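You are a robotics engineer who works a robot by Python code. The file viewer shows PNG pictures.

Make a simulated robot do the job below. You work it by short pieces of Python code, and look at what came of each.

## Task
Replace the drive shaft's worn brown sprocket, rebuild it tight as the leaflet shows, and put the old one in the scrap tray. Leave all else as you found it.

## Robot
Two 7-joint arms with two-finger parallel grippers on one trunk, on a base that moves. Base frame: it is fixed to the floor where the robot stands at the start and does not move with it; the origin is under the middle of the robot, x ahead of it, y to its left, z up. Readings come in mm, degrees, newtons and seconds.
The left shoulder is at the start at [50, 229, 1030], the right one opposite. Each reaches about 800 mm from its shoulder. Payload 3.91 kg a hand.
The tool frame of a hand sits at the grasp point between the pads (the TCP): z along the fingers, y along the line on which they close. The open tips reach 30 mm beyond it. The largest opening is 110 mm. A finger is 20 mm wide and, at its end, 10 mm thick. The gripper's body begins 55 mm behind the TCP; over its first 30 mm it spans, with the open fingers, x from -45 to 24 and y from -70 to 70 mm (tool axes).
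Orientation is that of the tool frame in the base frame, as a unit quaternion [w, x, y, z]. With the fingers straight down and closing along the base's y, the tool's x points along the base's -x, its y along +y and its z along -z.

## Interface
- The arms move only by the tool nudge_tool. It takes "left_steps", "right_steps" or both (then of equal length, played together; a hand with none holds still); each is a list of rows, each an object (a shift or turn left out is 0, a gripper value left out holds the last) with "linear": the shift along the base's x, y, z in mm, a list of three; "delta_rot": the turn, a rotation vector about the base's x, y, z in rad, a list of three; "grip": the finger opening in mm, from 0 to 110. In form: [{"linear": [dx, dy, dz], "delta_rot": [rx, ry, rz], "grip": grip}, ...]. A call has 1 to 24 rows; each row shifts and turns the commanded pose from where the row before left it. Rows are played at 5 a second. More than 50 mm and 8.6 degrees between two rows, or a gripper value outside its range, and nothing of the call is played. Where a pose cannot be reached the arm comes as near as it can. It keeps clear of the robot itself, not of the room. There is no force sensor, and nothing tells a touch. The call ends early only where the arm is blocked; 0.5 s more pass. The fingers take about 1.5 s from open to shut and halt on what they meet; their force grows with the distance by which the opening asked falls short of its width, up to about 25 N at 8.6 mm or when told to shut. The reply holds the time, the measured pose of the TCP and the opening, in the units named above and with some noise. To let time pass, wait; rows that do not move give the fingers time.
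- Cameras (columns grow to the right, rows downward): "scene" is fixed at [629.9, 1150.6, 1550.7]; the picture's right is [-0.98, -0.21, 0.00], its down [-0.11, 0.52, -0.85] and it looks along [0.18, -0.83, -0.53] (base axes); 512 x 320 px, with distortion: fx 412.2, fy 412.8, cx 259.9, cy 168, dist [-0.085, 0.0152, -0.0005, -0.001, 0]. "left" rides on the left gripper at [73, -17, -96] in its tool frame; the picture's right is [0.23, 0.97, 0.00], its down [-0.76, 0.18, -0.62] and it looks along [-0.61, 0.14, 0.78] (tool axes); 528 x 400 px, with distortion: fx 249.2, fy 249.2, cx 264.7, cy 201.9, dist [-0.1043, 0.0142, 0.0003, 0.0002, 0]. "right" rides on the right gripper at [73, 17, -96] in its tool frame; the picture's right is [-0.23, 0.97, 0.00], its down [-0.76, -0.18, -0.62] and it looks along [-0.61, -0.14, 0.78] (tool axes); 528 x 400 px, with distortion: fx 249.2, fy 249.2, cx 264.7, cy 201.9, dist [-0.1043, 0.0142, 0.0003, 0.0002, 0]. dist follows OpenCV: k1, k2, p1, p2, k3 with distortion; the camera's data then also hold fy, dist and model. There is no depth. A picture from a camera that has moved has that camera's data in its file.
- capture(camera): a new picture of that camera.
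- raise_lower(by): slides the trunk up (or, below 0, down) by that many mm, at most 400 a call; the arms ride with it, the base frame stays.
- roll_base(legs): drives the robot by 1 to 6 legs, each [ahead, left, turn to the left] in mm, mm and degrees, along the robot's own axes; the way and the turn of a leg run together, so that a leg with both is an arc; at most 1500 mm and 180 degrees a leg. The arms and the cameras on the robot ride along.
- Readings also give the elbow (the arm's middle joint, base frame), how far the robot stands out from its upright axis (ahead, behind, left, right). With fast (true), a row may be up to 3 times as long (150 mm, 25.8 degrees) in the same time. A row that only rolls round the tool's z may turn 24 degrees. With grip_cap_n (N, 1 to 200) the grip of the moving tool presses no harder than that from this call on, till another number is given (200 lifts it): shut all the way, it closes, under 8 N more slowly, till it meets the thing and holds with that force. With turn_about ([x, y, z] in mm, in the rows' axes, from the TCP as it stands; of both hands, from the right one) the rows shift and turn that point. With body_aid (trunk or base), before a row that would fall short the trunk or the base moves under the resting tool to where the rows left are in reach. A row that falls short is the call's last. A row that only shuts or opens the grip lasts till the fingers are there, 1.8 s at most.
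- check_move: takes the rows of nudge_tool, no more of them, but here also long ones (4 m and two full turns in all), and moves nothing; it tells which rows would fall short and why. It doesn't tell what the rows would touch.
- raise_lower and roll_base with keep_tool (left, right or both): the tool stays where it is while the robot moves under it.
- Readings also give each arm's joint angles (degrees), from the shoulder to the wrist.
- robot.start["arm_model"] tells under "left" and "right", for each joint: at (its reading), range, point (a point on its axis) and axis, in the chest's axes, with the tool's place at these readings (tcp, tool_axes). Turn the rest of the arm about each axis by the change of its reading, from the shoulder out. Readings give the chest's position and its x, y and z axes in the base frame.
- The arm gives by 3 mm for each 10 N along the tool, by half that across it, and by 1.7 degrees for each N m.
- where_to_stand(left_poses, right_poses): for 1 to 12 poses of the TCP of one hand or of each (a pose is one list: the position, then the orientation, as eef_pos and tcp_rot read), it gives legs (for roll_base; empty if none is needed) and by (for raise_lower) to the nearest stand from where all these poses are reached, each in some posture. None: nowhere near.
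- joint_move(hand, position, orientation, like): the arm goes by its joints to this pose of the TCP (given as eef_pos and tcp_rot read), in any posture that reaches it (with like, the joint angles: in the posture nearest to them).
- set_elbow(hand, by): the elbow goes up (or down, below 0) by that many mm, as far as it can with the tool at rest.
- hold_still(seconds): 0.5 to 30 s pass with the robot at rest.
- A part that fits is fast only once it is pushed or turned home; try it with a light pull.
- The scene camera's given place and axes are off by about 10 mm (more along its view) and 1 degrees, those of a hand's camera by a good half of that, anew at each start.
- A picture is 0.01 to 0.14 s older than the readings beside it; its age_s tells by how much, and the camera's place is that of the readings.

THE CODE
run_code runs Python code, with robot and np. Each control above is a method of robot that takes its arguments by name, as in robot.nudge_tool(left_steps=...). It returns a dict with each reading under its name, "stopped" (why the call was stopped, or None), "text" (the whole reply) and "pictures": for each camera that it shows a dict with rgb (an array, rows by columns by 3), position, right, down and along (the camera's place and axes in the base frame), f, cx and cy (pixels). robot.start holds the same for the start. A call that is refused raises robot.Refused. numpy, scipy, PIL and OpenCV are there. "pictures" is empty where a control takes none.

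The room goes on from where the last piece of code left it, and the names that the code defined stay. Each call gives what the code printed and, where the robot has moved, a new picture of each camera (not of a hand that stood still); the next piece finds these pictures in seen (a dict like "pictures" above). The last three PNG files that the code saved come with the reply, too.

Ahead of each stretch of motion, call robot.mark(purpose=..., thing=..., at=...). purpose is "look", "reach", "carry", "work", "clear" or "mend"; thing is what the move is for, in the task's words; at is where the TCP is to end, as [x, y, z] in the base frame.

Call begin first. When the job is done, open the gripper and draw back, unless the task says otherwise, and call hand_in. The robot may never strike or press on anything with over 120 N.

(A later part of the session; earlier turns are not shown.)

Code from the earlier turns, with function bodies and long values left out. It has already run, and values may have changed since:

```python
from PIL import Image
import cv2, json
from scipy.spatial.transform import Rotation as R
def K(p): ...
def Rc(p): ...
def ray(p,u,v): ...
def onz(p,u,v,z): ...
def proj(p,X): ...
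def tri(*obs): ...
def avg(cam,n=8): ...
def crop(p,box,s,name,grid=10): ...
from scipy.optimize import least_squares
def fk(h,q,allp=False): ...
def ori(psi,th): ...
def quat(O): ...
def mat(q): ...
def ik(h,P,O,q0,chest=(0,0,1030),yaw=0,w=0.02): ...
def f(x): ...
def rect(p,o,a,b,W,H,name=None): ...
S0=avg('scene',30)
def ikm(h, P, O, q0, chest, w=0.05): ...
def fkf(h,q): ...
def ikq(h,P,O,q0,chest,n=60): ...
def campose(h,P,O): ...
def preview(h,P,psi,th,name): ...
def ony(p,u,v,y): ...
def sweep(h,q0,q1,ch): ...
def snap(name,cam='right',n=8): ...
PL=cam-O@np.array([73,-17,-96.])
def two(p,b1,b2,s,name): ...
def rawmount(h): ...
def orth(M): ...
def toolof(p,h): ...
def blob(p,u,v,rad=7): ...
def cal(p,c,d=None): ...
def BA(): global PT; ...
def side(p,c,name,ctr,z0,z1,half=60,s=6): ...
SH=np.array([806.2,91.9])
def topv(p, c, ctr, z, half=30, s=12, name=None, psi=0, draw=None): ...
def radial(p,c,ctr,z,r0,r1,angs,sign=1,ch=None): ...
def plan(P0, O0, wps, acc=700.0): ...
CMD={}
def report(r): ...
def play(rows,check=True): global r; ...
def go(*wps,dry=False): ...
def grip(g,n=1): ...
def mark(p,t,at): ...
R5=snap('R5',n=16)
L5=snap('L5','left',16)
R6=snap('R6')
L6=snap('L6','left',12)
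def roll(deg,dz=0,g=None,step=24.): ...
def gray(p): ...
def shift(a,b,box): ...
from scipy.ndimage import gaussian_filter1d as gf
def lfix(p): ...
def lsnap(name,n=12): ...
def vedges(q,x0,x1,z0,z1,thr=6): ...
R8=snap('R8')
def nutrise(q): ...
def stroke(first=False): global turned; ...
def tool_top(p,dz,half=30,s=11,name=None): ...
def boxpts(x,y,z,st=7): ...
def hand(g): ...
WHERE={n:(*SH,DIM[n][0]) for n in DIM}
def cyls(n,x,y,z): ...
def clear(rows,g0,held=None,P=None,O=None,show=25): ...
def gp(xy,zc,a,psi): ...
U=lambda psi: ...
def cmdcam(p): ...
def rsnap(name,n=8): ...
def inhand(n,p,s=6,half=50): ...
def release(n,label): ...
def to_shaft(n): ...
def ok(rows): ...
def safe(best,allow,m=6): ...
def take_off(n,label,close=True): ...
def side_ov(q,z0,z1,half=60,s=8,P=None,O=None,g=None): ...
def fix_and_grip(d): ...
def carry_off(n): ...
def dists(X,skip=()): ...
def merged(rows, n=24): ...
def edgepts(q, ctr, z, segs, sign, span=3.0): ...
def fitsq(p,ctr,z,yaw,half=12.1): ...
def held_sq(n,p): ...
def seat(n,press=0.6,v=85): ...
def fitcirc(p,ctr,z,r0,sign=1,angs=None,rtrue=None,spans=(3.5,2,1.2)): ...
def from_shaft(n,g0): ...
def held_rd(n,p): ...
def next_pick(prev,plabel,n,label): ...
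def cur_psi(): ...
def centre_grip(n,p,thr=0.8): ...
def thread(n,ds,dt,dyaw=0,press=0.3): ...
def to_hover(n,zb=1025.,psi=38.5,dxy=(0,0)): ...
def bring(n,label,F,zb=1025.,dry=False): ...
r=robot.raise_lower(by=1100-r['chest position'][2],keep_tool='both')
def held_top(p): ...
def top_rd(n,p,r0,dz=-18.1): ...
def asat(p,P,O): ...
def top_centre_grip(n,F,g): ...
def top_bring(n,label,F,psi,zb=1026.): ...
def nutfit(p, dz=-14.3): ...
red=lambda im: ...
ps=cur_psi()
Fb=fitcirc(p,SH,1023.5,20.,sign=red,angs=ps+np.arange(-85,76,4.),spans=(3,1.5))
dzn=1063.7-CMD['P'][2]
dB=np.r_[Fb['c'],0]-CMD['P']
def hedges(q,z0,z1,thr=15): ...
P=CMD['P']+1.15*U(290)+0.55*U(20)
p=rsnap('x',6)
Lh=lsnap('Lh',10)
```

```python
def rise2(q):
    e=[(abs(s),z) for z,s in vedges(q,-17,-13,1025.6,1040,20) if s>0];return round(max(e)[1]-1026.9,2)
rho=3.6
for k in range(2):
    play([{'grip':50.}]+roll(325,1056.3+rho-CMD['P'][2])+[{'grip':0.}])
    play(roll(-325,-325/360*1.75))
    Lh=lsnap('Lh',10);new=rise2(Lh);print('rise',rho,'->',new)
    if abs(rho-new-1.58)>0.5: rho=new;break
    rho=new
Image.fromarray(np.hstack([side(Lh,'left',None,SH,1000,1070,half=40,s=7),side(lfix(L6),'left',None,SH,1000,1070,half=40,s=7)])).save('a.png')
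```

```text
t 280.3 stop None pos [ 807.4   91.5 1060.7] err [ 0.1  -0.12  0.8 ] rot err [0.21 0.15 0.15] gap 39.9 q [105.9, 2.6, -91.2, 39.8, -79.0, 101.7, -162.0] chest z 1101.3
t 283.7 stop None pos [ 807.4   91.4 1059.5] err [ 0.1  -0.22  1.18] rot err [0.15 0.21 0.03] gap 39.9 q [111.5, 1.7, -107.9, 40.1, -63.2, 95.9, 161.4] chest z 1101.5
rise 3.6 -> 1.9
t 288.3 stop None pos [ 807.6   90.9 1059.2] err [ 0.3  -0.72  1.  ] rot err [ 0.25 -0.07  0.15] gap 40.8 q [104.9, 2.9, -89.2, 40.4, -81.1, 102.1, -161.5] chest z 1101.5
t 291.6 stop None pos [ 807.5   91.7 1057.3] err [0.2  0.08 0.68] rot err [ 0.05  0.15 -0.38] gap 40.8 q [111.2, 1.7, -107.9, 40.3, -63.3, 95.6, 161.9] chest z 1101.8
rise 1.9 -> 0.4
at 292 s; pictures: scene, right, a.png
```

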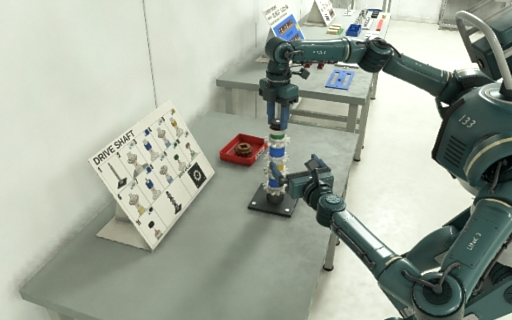

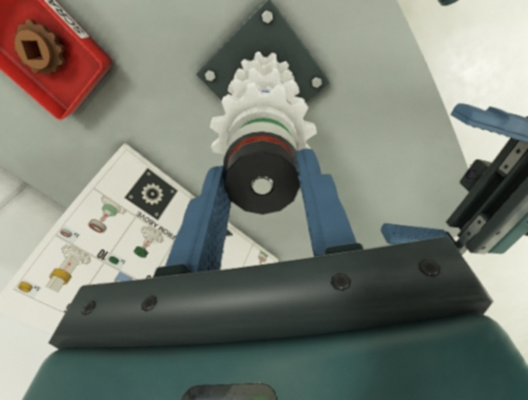

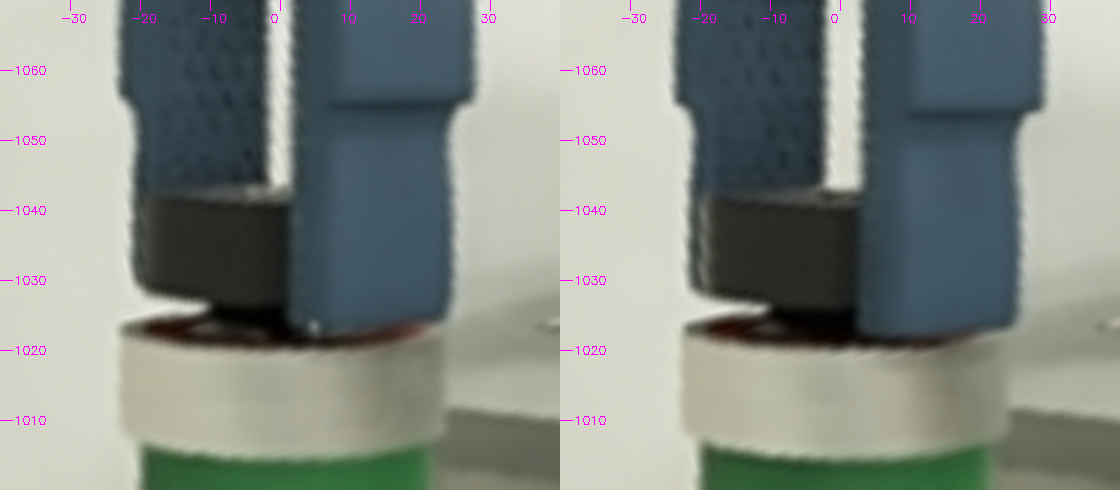

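```python
def nutphase(p,dz=None,show=False):
    T,O=toolof(p,'right');ps=np.degrees(np.arctan2(O[1,0],O[0,0]));z=T[2]+(-14.8 if dz is None else dz)
    rel=np.arange(128,233,1.5);q=cal(p,'right');c=T[:2];N=np.c_[np.cos(np.radians(ps+rel)),np.sin(np.radians(ps+rel))]
    e=edgepts(q,c,z,[(c+20.3*n,n) for n in N],1,3.)
    def f(x):
        a=(rel-x[3])%30-15
        return (x[2]/np.cos(np.radians(a))+x[0]*np.cos(np.radians(rel))+x[1]*np.sin(np.radians(rel)))-(20.3+e[:,0])
    best=min((least_squares(f,[0,0,20,ph],loss='soft_l1',f_scale=.1) for ph in range(0,30,4)),key=lambda s:s.cost)
    return round(best.x[3]%30,1),round(float(np.std(best.fun)),2),round(ps,1)
for nm,pp in(('R5',R5),('R6',R6),('R8',R8)):
    print(nm,nutphase(pp,1041.7-toolof(pp,'right')[0][2]))
p=snap('x',n=10);print('now (vertex angle in the tool frame, rms, heading)',nutphase(p))
Image.fromarray(np.clip(tool_top(p,-14.8,s=10).astype(float)*1.8,0,255).astype(np.uint8)).save('a.png')
```

```text
R5 (np.float64(24.0), 0.07, np.float64(-121.7))
R6 (np.float64(24.2), 0.07, np.float64(-121.6))
R8 (np.float64(22.1), 0.31, np.float64(-161.7))
now (vertex angle in the tool frame, rms, heading) (np.float64(17.3), 0.06, np.float64(-125.4))
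at 292 s; pictures: a.png
```

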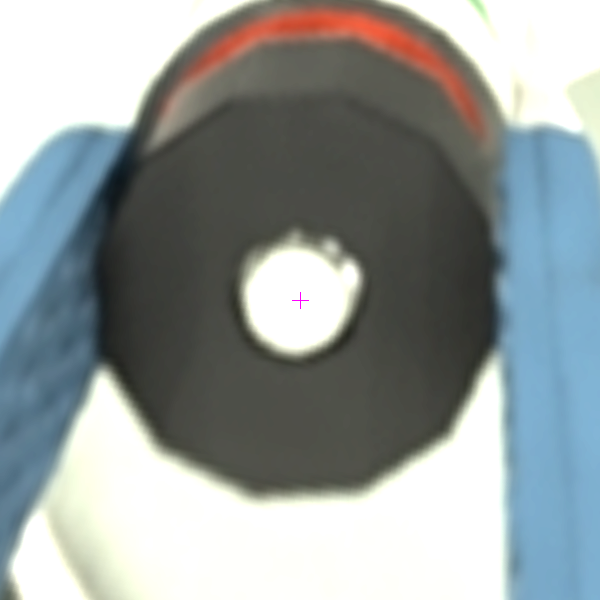

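```python
play([{'grip':50.}]+roll(212,1056.6-CMD['P'][2])+[{'grip':0.}])
p=snap('x',n=8);print('start',nutphase(p));tot=0
play(roll(-72,-0.35,step=18));tot=72
p=snap('x',n=8);ph=nutphase(p);print(tot,ph,rise2(lsnap('Lh',8)));ph0=ph[0]
Image.fromarray(np.clip(tool_top(p,-14.8,s=10).astype(float)*1.8,0,255).astype(np.uint8)).save('a.png')
```

```text
t 295.1 stop None pos [ 806.6   91.4 1056.7] err [-0.7  -0.22  0.1 ] rot err [-0.16  0.17  0.16] gap 39.3 q [106.3, 2.7, -93.9, 40.4, -76.9, 100.6, -48.8] chest z 1101.9
start (np.float64(14.5), 0.07, np.float64(87.1))
t 296.5 stop None pos [ 806.6   91.4 1056.3] err [-0.7  -0.22  0.05] rot err [-0.03  0.23  0.17] gap 39.3 q [108.1, 2.6, -99.0, 40.5, -71.9, 98.7, 22.8] chest z 1101.9
72 (np.float64(14.9), 0.82, np.float64(15.2)) 0.2
at 296 s; pictures: scene, right, a.png
```

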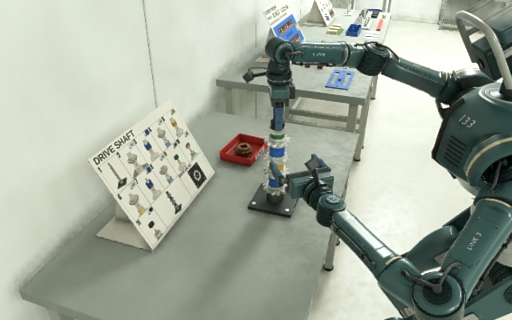

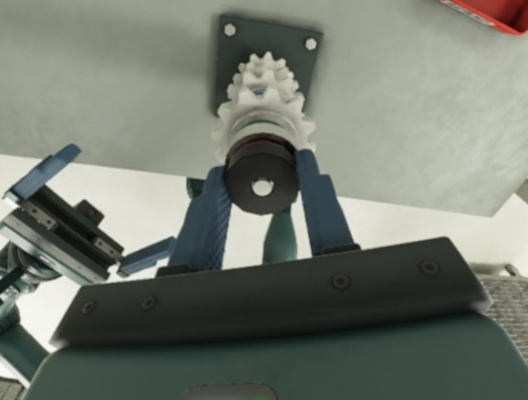

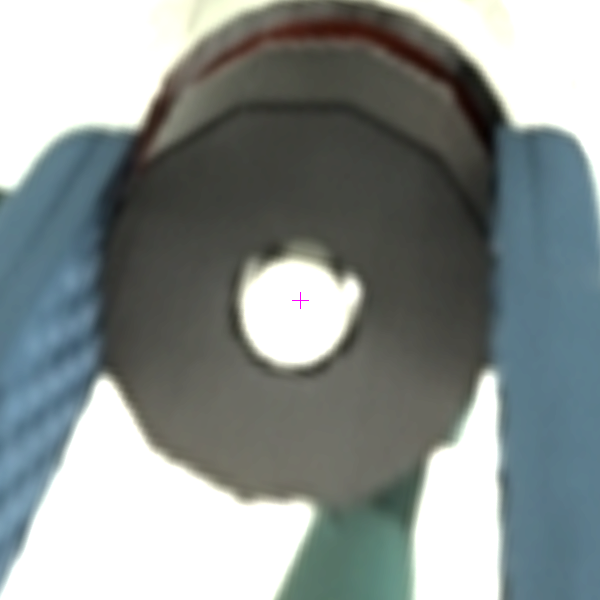

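```python
ims=[];ph0=14.7
for k in range(5):
    play(roll(-18,-0.08,step=9));tot+=18
    p=snap('x',n=8);ph=nutphase(p);print(tot,ph,'abs',(ph[0]+ph[2])%30);ims.append(np.clip(tool_top(p,-14.8,half=24,s=7).astype(float)*1.8,0,255).astype(np.uint8))
    yerr=np.degrees(R.from_matrix(mat(r['right_tcp_rot'])@CMD['O'].T).as_rotvec())[2]
    if abs((ph[0]-ph0+15)%30-15)>3 or yerr>1.0: break
Image.fromarray(np.hstack(ims)).save('a.png');Lh=lsnap('Lh',12);print(rise2(Lh),nutrise(Lh))
```

```text
t 297.2 stop None pos [ 806.8   91.4 1056.2] err [-0.5  -0.22  0.03] rot err [ 0.11 -0.12  0.36] gap 39.5 q [108.5, 2.9, -99.8, 41.2, -71.3, 98.1, 40.8] chest z 1101.9
90 (np.float64(13.8), 0.73, np.float64(-2.7)) abs 11.100000000000001
t 297.9 stop None pos [ 807.7   90.1 1057.5] err [ 0.4  -1.52  1.41] rot err [-0.04 -0.23  0.15] gap 38.0 q [108.7, 2.6, -100.7, 40.6, -70.6, 97.9, 58.3] chest z 1101.9
108 (np.float64(19.0), 1.65, np.float64(-20.6)) abs 28.4
Traceback (most recent call last):
  File "code114", line 8, in <module>
    Image.fromarray(np.hstack(ims)).save('a.png');Lh=lsnap('Lh',12);print(rise2(Lh),nutrise(Lh))
                                                                          ~~~~~^^^^
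  File "code111", line 3, in rise2
    e=[(abs(s),z) for z,s in vedges(q,-17,-13,1025.6,1040,20) if s>0];return round(max(e)[1]-1026.9,2)
                                                                                   ~~~^^^
ValueError: max() iterable argument is empty
at 298 s; pictures: scene, right, a.png
```

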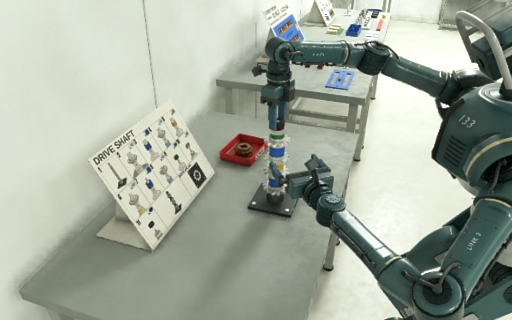

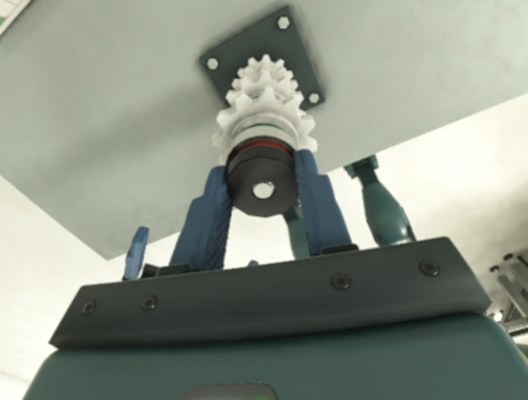

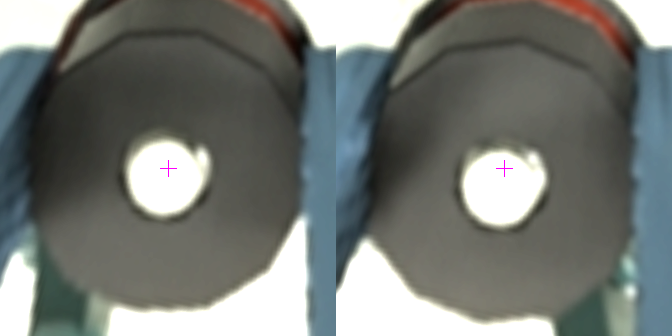

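```python
def nutphase2(p,show=None):
    T,O=toolof(p,'right');ps=np.degrees(np.arctan2(O[1,0],O[0,0]));z=T[2]-14.8;q=cal(p,'right');c=T[:2]
    g=np.log(gray(p)+8);rs=np.arange(16,25,.1);rel=np.r_[np.arange(-50,51,1.5),np.arange(128,233,1.5)]
    a=np.radians(ps+rel);X=np.stack([c[0]+np.outer(np.cos(a),rs),c[1]+np.outer(np.sin(a),rs),np.full((len(a),len(rs)),z)],-1).reshape(-1,3)
    uv=proj(q,X).astype(np.float32).reshape(len(a),len(rs),2);V=cv2.remap(g,uv[...,0],uv[...,1],cv2.INTER_CUBIC)
    d=gf(V,4,axis=1,order=1,mode='nearest');d=np.maximum(d,0);d=d/(d.max(1,keepdims=True)+0.002)
    from scipy.ndimage import map_coordinates as mc
    from scipy.optimize import minimize
    far=rel>100
    def sc(x):
        b=(rel-x[3])%30-15;rr=(x[2]+np.where(far,0,x[4]))/np.cos(np.radians(b))+x[0]*np.cos(np.radians(rel))+x[1]*np.sin(np.radians(rel))
        return -mc(d,[np.arange(len(rel)),(rr-16)*10],order=1,mode='nearest').mean()+0.01*x[4]**2
    best=min((minimize(sc,[s0,0.3,20,ph,0],method='Nelder-Mead',options=dict(initial_simplex=np.array([s0,.3,20,ph,0])+np.vstack([np.zeros(5),np.diag([.4,.4,.3,4,.2])]))) for ph in range(0,30,6) for s0 in(-2,-1,0,1)),key=lambda s:s.fun);x=best.x
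    if show:
        im=np.clip(tool_top(p,-14.8,half=26,s=11).astype(float)*1.8,0,255).astype(np.uint8)
        for k in range(12):
            an=np.radians(x[3]+30*k);R_=x[2]/np.cos(np.radians(15));cv2.circle(im,(int(286-11*(x[1]+R_*np.sin(an))),int(286-11*(x[0]+R_*np.cos(an)))),3,(255,0,255),-1)
        show.append(im)
    return dict(rel=round(x[3]%30,1),abs=round((x[3]+ps)%30,1),s=round(x[0],1),t=round(x[1],1),score=round(-best.fun,2))
sh=[0];p=snap('x',n=16);print(nutphase2(R6,sh),nutphase2(p,sh));Image.fromarray(np.hstack(sh[1:])).save('a.png')
```

```text
{'rel': np.float64(25.7), 'abs': np.float64(24.1), 's': np.float64(-0.0), 't': np.float64(0.4), 'score': np.float64(0.92)} {'rel': np.float64(22.6), 'abs': np.float64(2.0), 's': np.float64(-1.6), 't': np.float64(-0.0), 'score': np.float64(0.69)}
at 298 s; pictures: a.png
```

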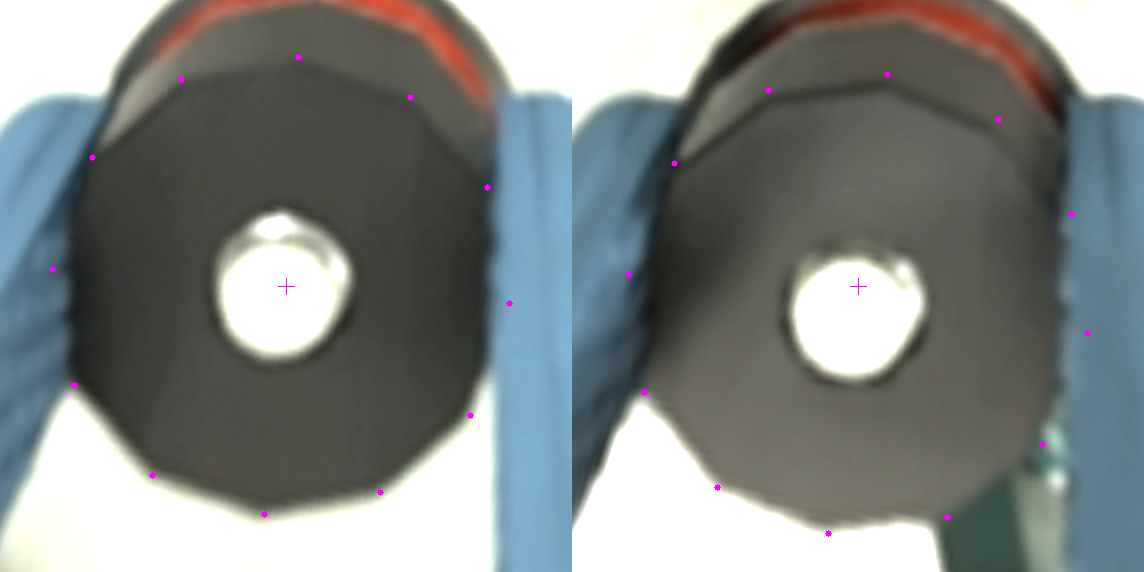

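```python
play(roll(-18,0,step=6));tot+=18
sh=[0];p=snap('x',n=16);print(tot,nutphase2(p,sh));Image.fromarray(sh[1]).save('a.png')
```

```text
t 298.9 stop None pos [ 809.3   89.8 1056.1] err [ 2.   -1.82  0.01] rot err [-0.08 -0.22  0.93] gap 40.6 q [109.0, 2.5, -101.5, 40.4, -69.9, 97.7, 75.4] chest z 1101.9
126 {'rel': np.float64(4.6), 'abs': np.float64(26.5), 's': np.float64(-3.3), 't': np.float64(0.5), 'score': np.float64(0.73)}
at 299 s; pictures: scene, right, a.png
```

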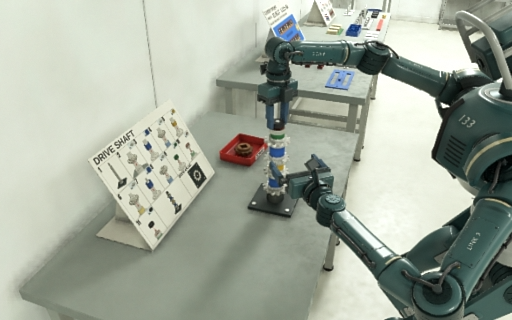

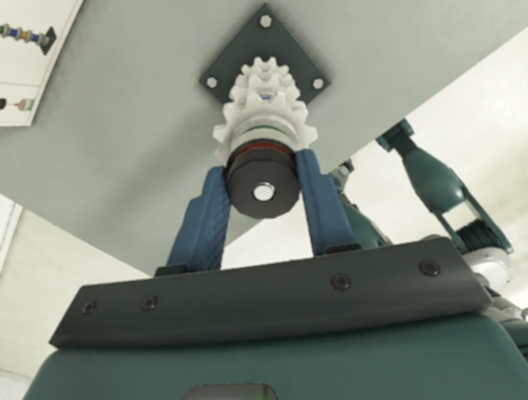

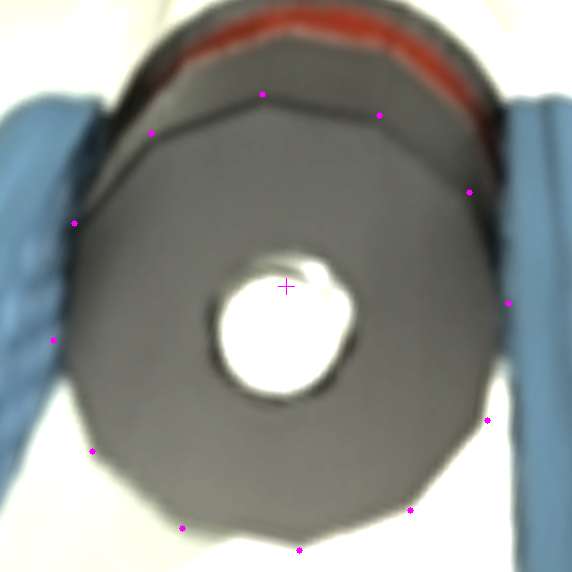

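```python
play([{'grip':50.}]+roll(20,0)+[{'grip':0.}])
sh=[0];p=snap('x',n=12);print('regrip',nutphase2(p,sh))
play(roll(-20,0,step=5))
p=snap('x',n=12);print('after',nutphase2(p,sh));Image.fromarray(np.hstack(sh[1:])).save('a.png')
```

```text
t 300.8 stop None pos [ 807.9   91.  1056.8] err [ 0.6  -0.62  0.71] rot err [ 0.09 -0.13  0.13] gap 39.7 q [108.6, 2.8, -100.1, 41.0, -71.0, 98.0, 56.8] chest z 1101.9
regrip {'rel': np.float64(15.1), 'abs': np.float64(26.1), 's': np.float64(-0.6), 't': np.float64(-0.1), 'score': np.float64(0.71)}
t 302.0 stop None pos [ 807.8   90.8 1056.8] err [ 0.5  -0.82  0.71] rot err [-0.    0.    1.19] gap 40.5 q [108.9, 2.7, -101.0, 41.0, -70.2, 97.8, 75.6] chest z 1101.9
after {'rel': np.float64(4.2), 'abs': np.float64(26.4), 's': np.float64(-0.6), 't': np.float64(0.3), 'score': np.float64(0.83)}
at 302 s; pictures: scene, a.png
```

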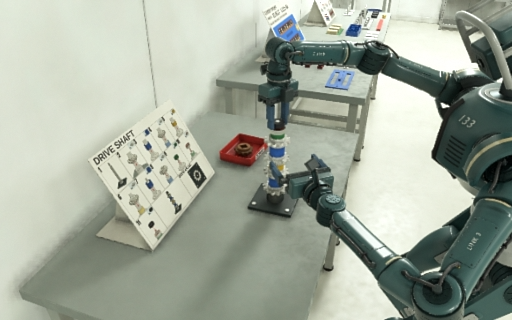

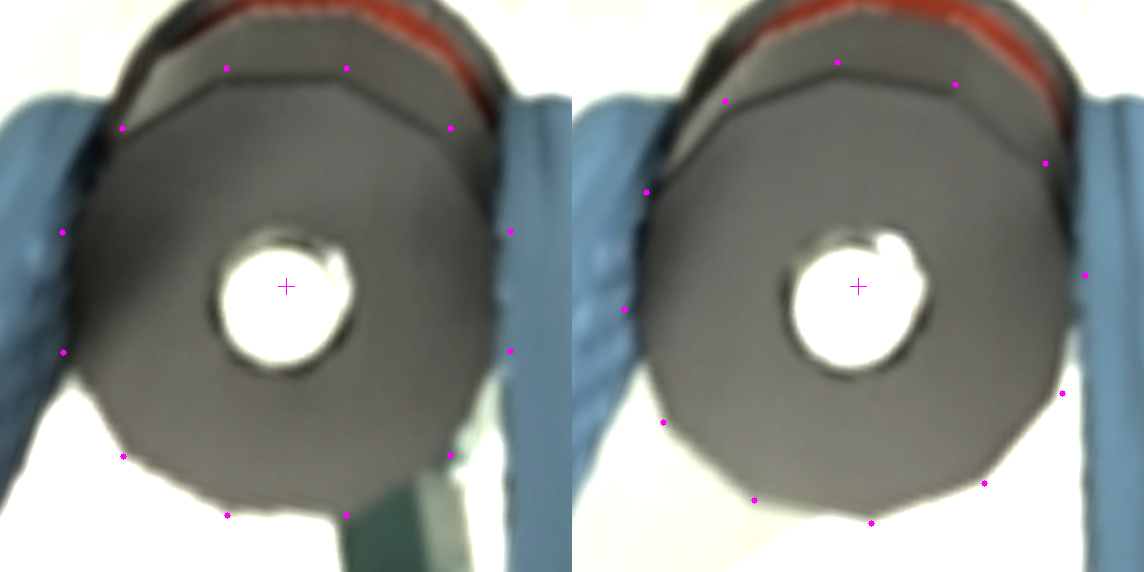

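```python
WHERE['nut']=(*SH,1023.5)
E=np.array([700,-30,1115.])
mark('clear','black nut',E)
rows,_,_=plan(CMD['P'],CMD['O'],[dict(p=[*CMD['P'][:2],1100],v=120,r=18),dict(p=E,v=200,g=110)]);safe(clear(rows,54),('bearing',),5);ok(rows)
play([{'grip':54.}]+rows)
Lz=lsnap('Lz',30);Rz=rsnap('Rz',10);Sz=avg('scene',10);Lo=lfix(L5)
for x0,x1 in((-17,-13),(-3,3),(13,17)):
    print(x0,'now ',vedges(Lz,x0,x1,985,1050,25));print(x0,'then',vedges(Lo,x0,x1,985,1050,25))
Image.fromarray(np.hstack([side(Lz,'left',None,SH,760,1055,half=50,s=4),side(Lo,'left',None,SH,760,1055,half=50,s=4)])).save('a.png')
Image.fromarray(np.hstack([side(Lz,'left',None,SH,1000,1050,half=30,s=10),side(Lo,'left',None,SH,1000,1050,half=30,s=10)])).save('b.png')
Image.fromarray(np.hstack([np.array(Image.fromarray(s_['rgb']).crop((80,90,370,260)).resize((725,425),Image.BICUBIC)) for s_ in(Sz,S0)])).save('c.png')
```

```text
8 rows; clearances {'green': (20.5, 0), 'bearing': (6.4, 0), 'nut': (5.5, 0), 'shaft': (17.9, 0)}
t 304.4 stop None pos [ 699.1  -29.  1115.3] err [-0.9  1.   0.3] rot err [ 0.03 -0.25  0.1 ] gap 109.4 q [121.8, 34.7, -99.8, 83.9, -65.2, 101.2, 88.3] chest z 1101.0
-17 now  [(1041.3, -113), (1026.9, 172), (1024.8, -167), (1021.1, 121), (1005.5, -110), (991.3, 83)]
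-17 then [(1042.6, -113), (1026.9, 179), (1024.9, -177), (1021.2, 118), (1005.7, -118), (991.0, 84)]
-3 now  [(1042.7, -123), (1040.4, -72), (1025.8, -38), (1020.1, 141), (1004.4, -94), (989.3, 121)]
-3 then [(1042.8, -139), (1040.4, -66), (1025.8, -37), (1020.2, 144), (1004.4, -110), (989.3, 113)]
13 now  [(1042.6, -66), (1041.0, -92), (1026.7, 88), (1024.8, -73), (1020.7, 91), (1005.3, -68), (991.2, 114)]
13 then [(1042.4, -84), (1041.2, -87), (1026.8, 101), (1024.9, -84), (1020.8, 84), (1005.2, -72), (991.5, 94)]
at 304 s; pictures: scene, right, a.png, b.png, c.png
```

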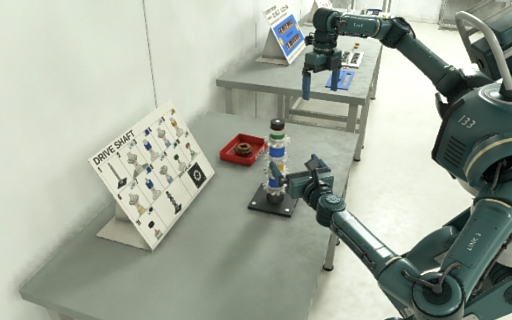

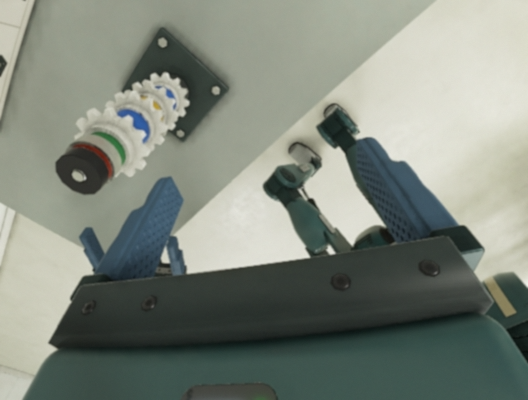

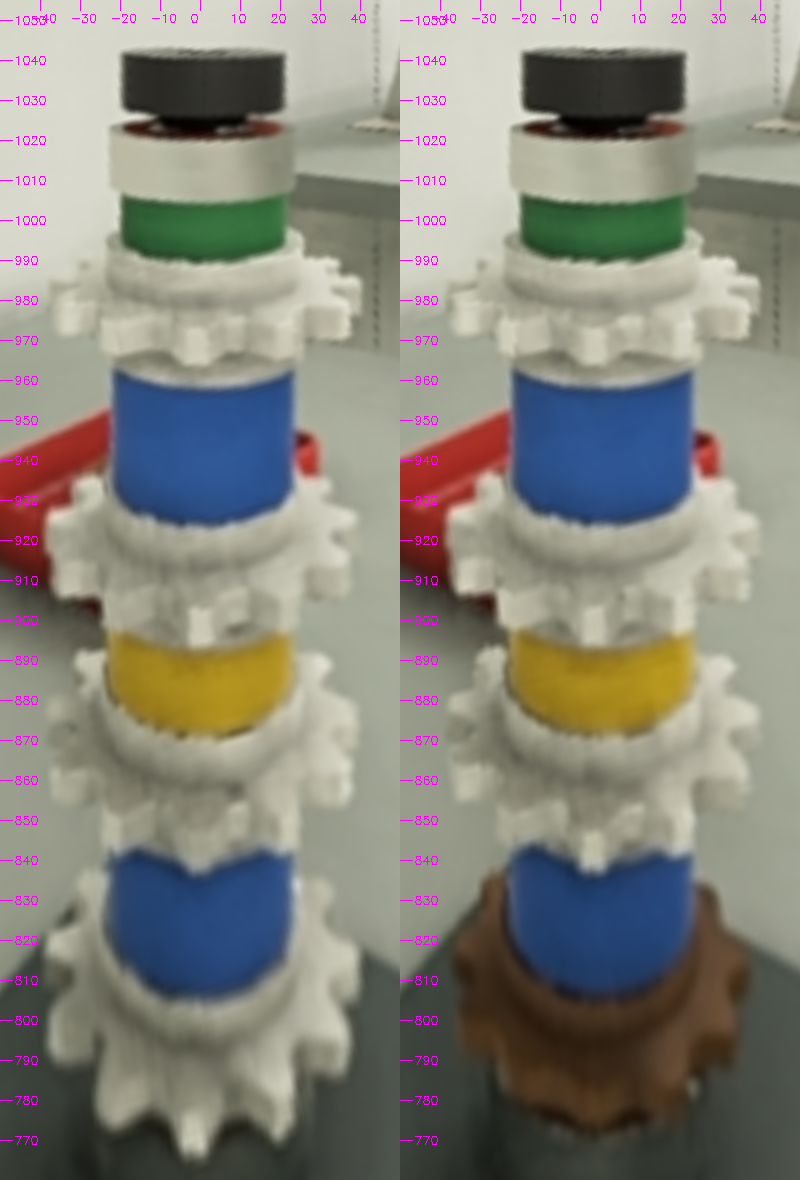

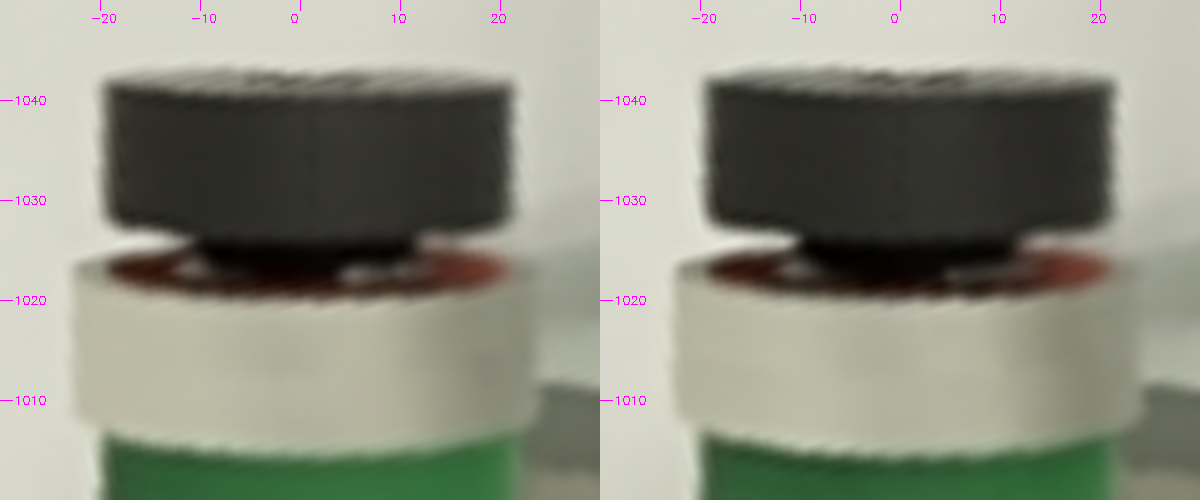

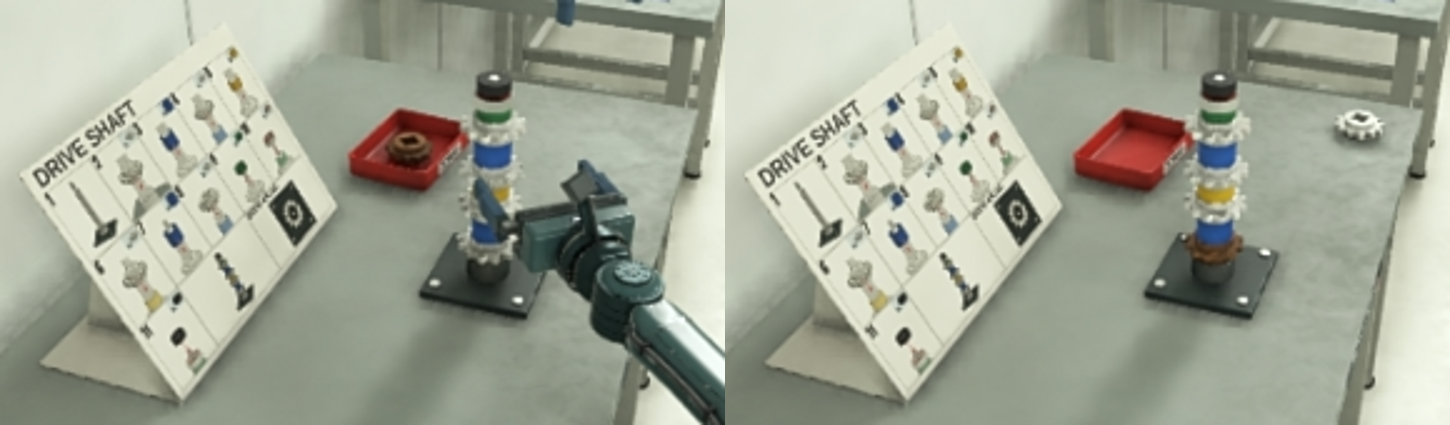

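```python
PL2=PL+np.array([-35,85,25.])
rows,_,_=plan(PL,ori(-58,-2),[dict(p=PL2,v=160)])
t=robot.check_move(left_steps=rows)['text'];print(t)
if 'every row is in reach' in t:
    mark('clear','drive shaft',PL2);r=robot.nudge_tool(left_steps=rows);print(r['text'])
crop(avg('scene',8),(200,95,380,225),5,'a.png',0)
```

```text
every row is in reach
t: 305.9
left_eef_pos: [693.7, 320.1, 1014.6]
left_tcp_rot: [0.35, 0.606, -0.339, 0.628]
left_finger_gap: 110.2
left_joint angles: [27.3, 64.2, -34.1, 116.3, 146.3, -20.3, 102.8]
left_elbow: [345.4, 652.1, 981.5]
right_eef_pos: [699.4, -29.8, 1116.1]
right_tcp_rot: [0.0, 0.943, -0.333, 0.002]
right_finger_gap: 109.4
right_joint angles: [121.7, 34.6, -99.9, 83.9, -65.2, 101.0, 88.3]
right_elbow: [494.4, -243.6, 1241.8]
left joints allow a turn about the tool's z of: [300.0, -80.0]
trunk travel left (down, up): [-322.0, 181.0]
robot x, y, heading: [214.1, 151.6, -0.2]
stands out: [552.0, 295.0, 576.0, 457.0]
chest position: [216.5, 148.1, 1103.9]
chest axes: [[1.0, 0.0, 0.0001], [0.0, 1.0, 0.0], [-0.0001, 0.0, 1.0]]
at 306 s; pictures: scene, left, a.png
```

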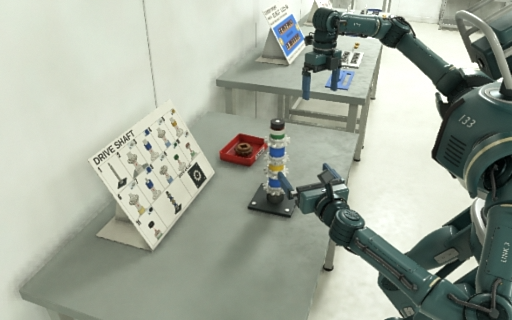

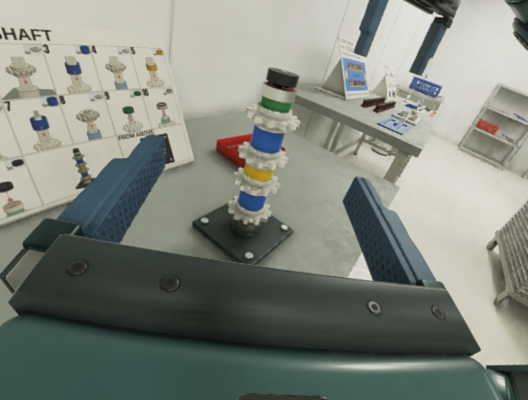

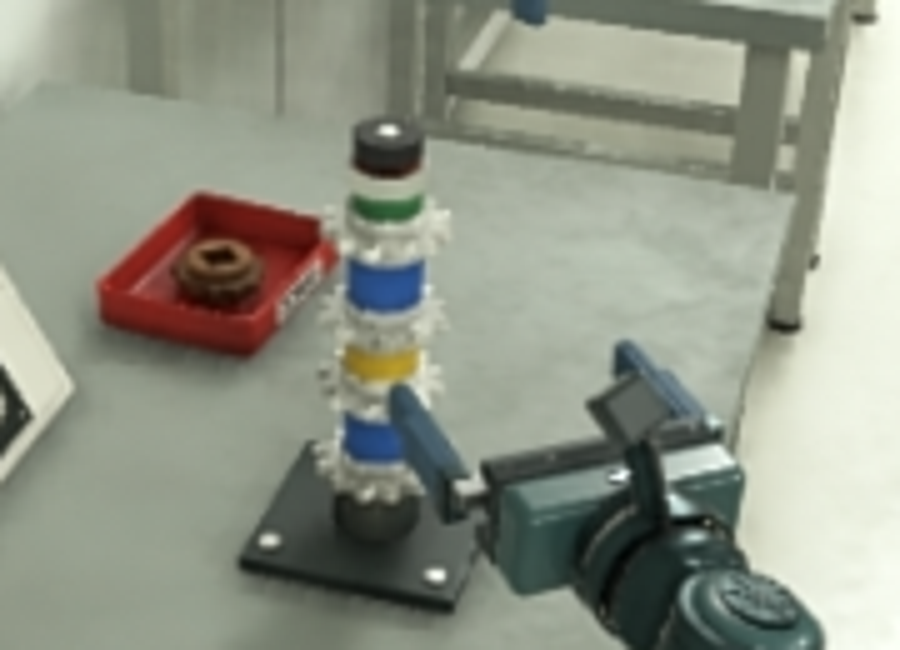

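Request:
hand_in()

```text
Handed in.
```

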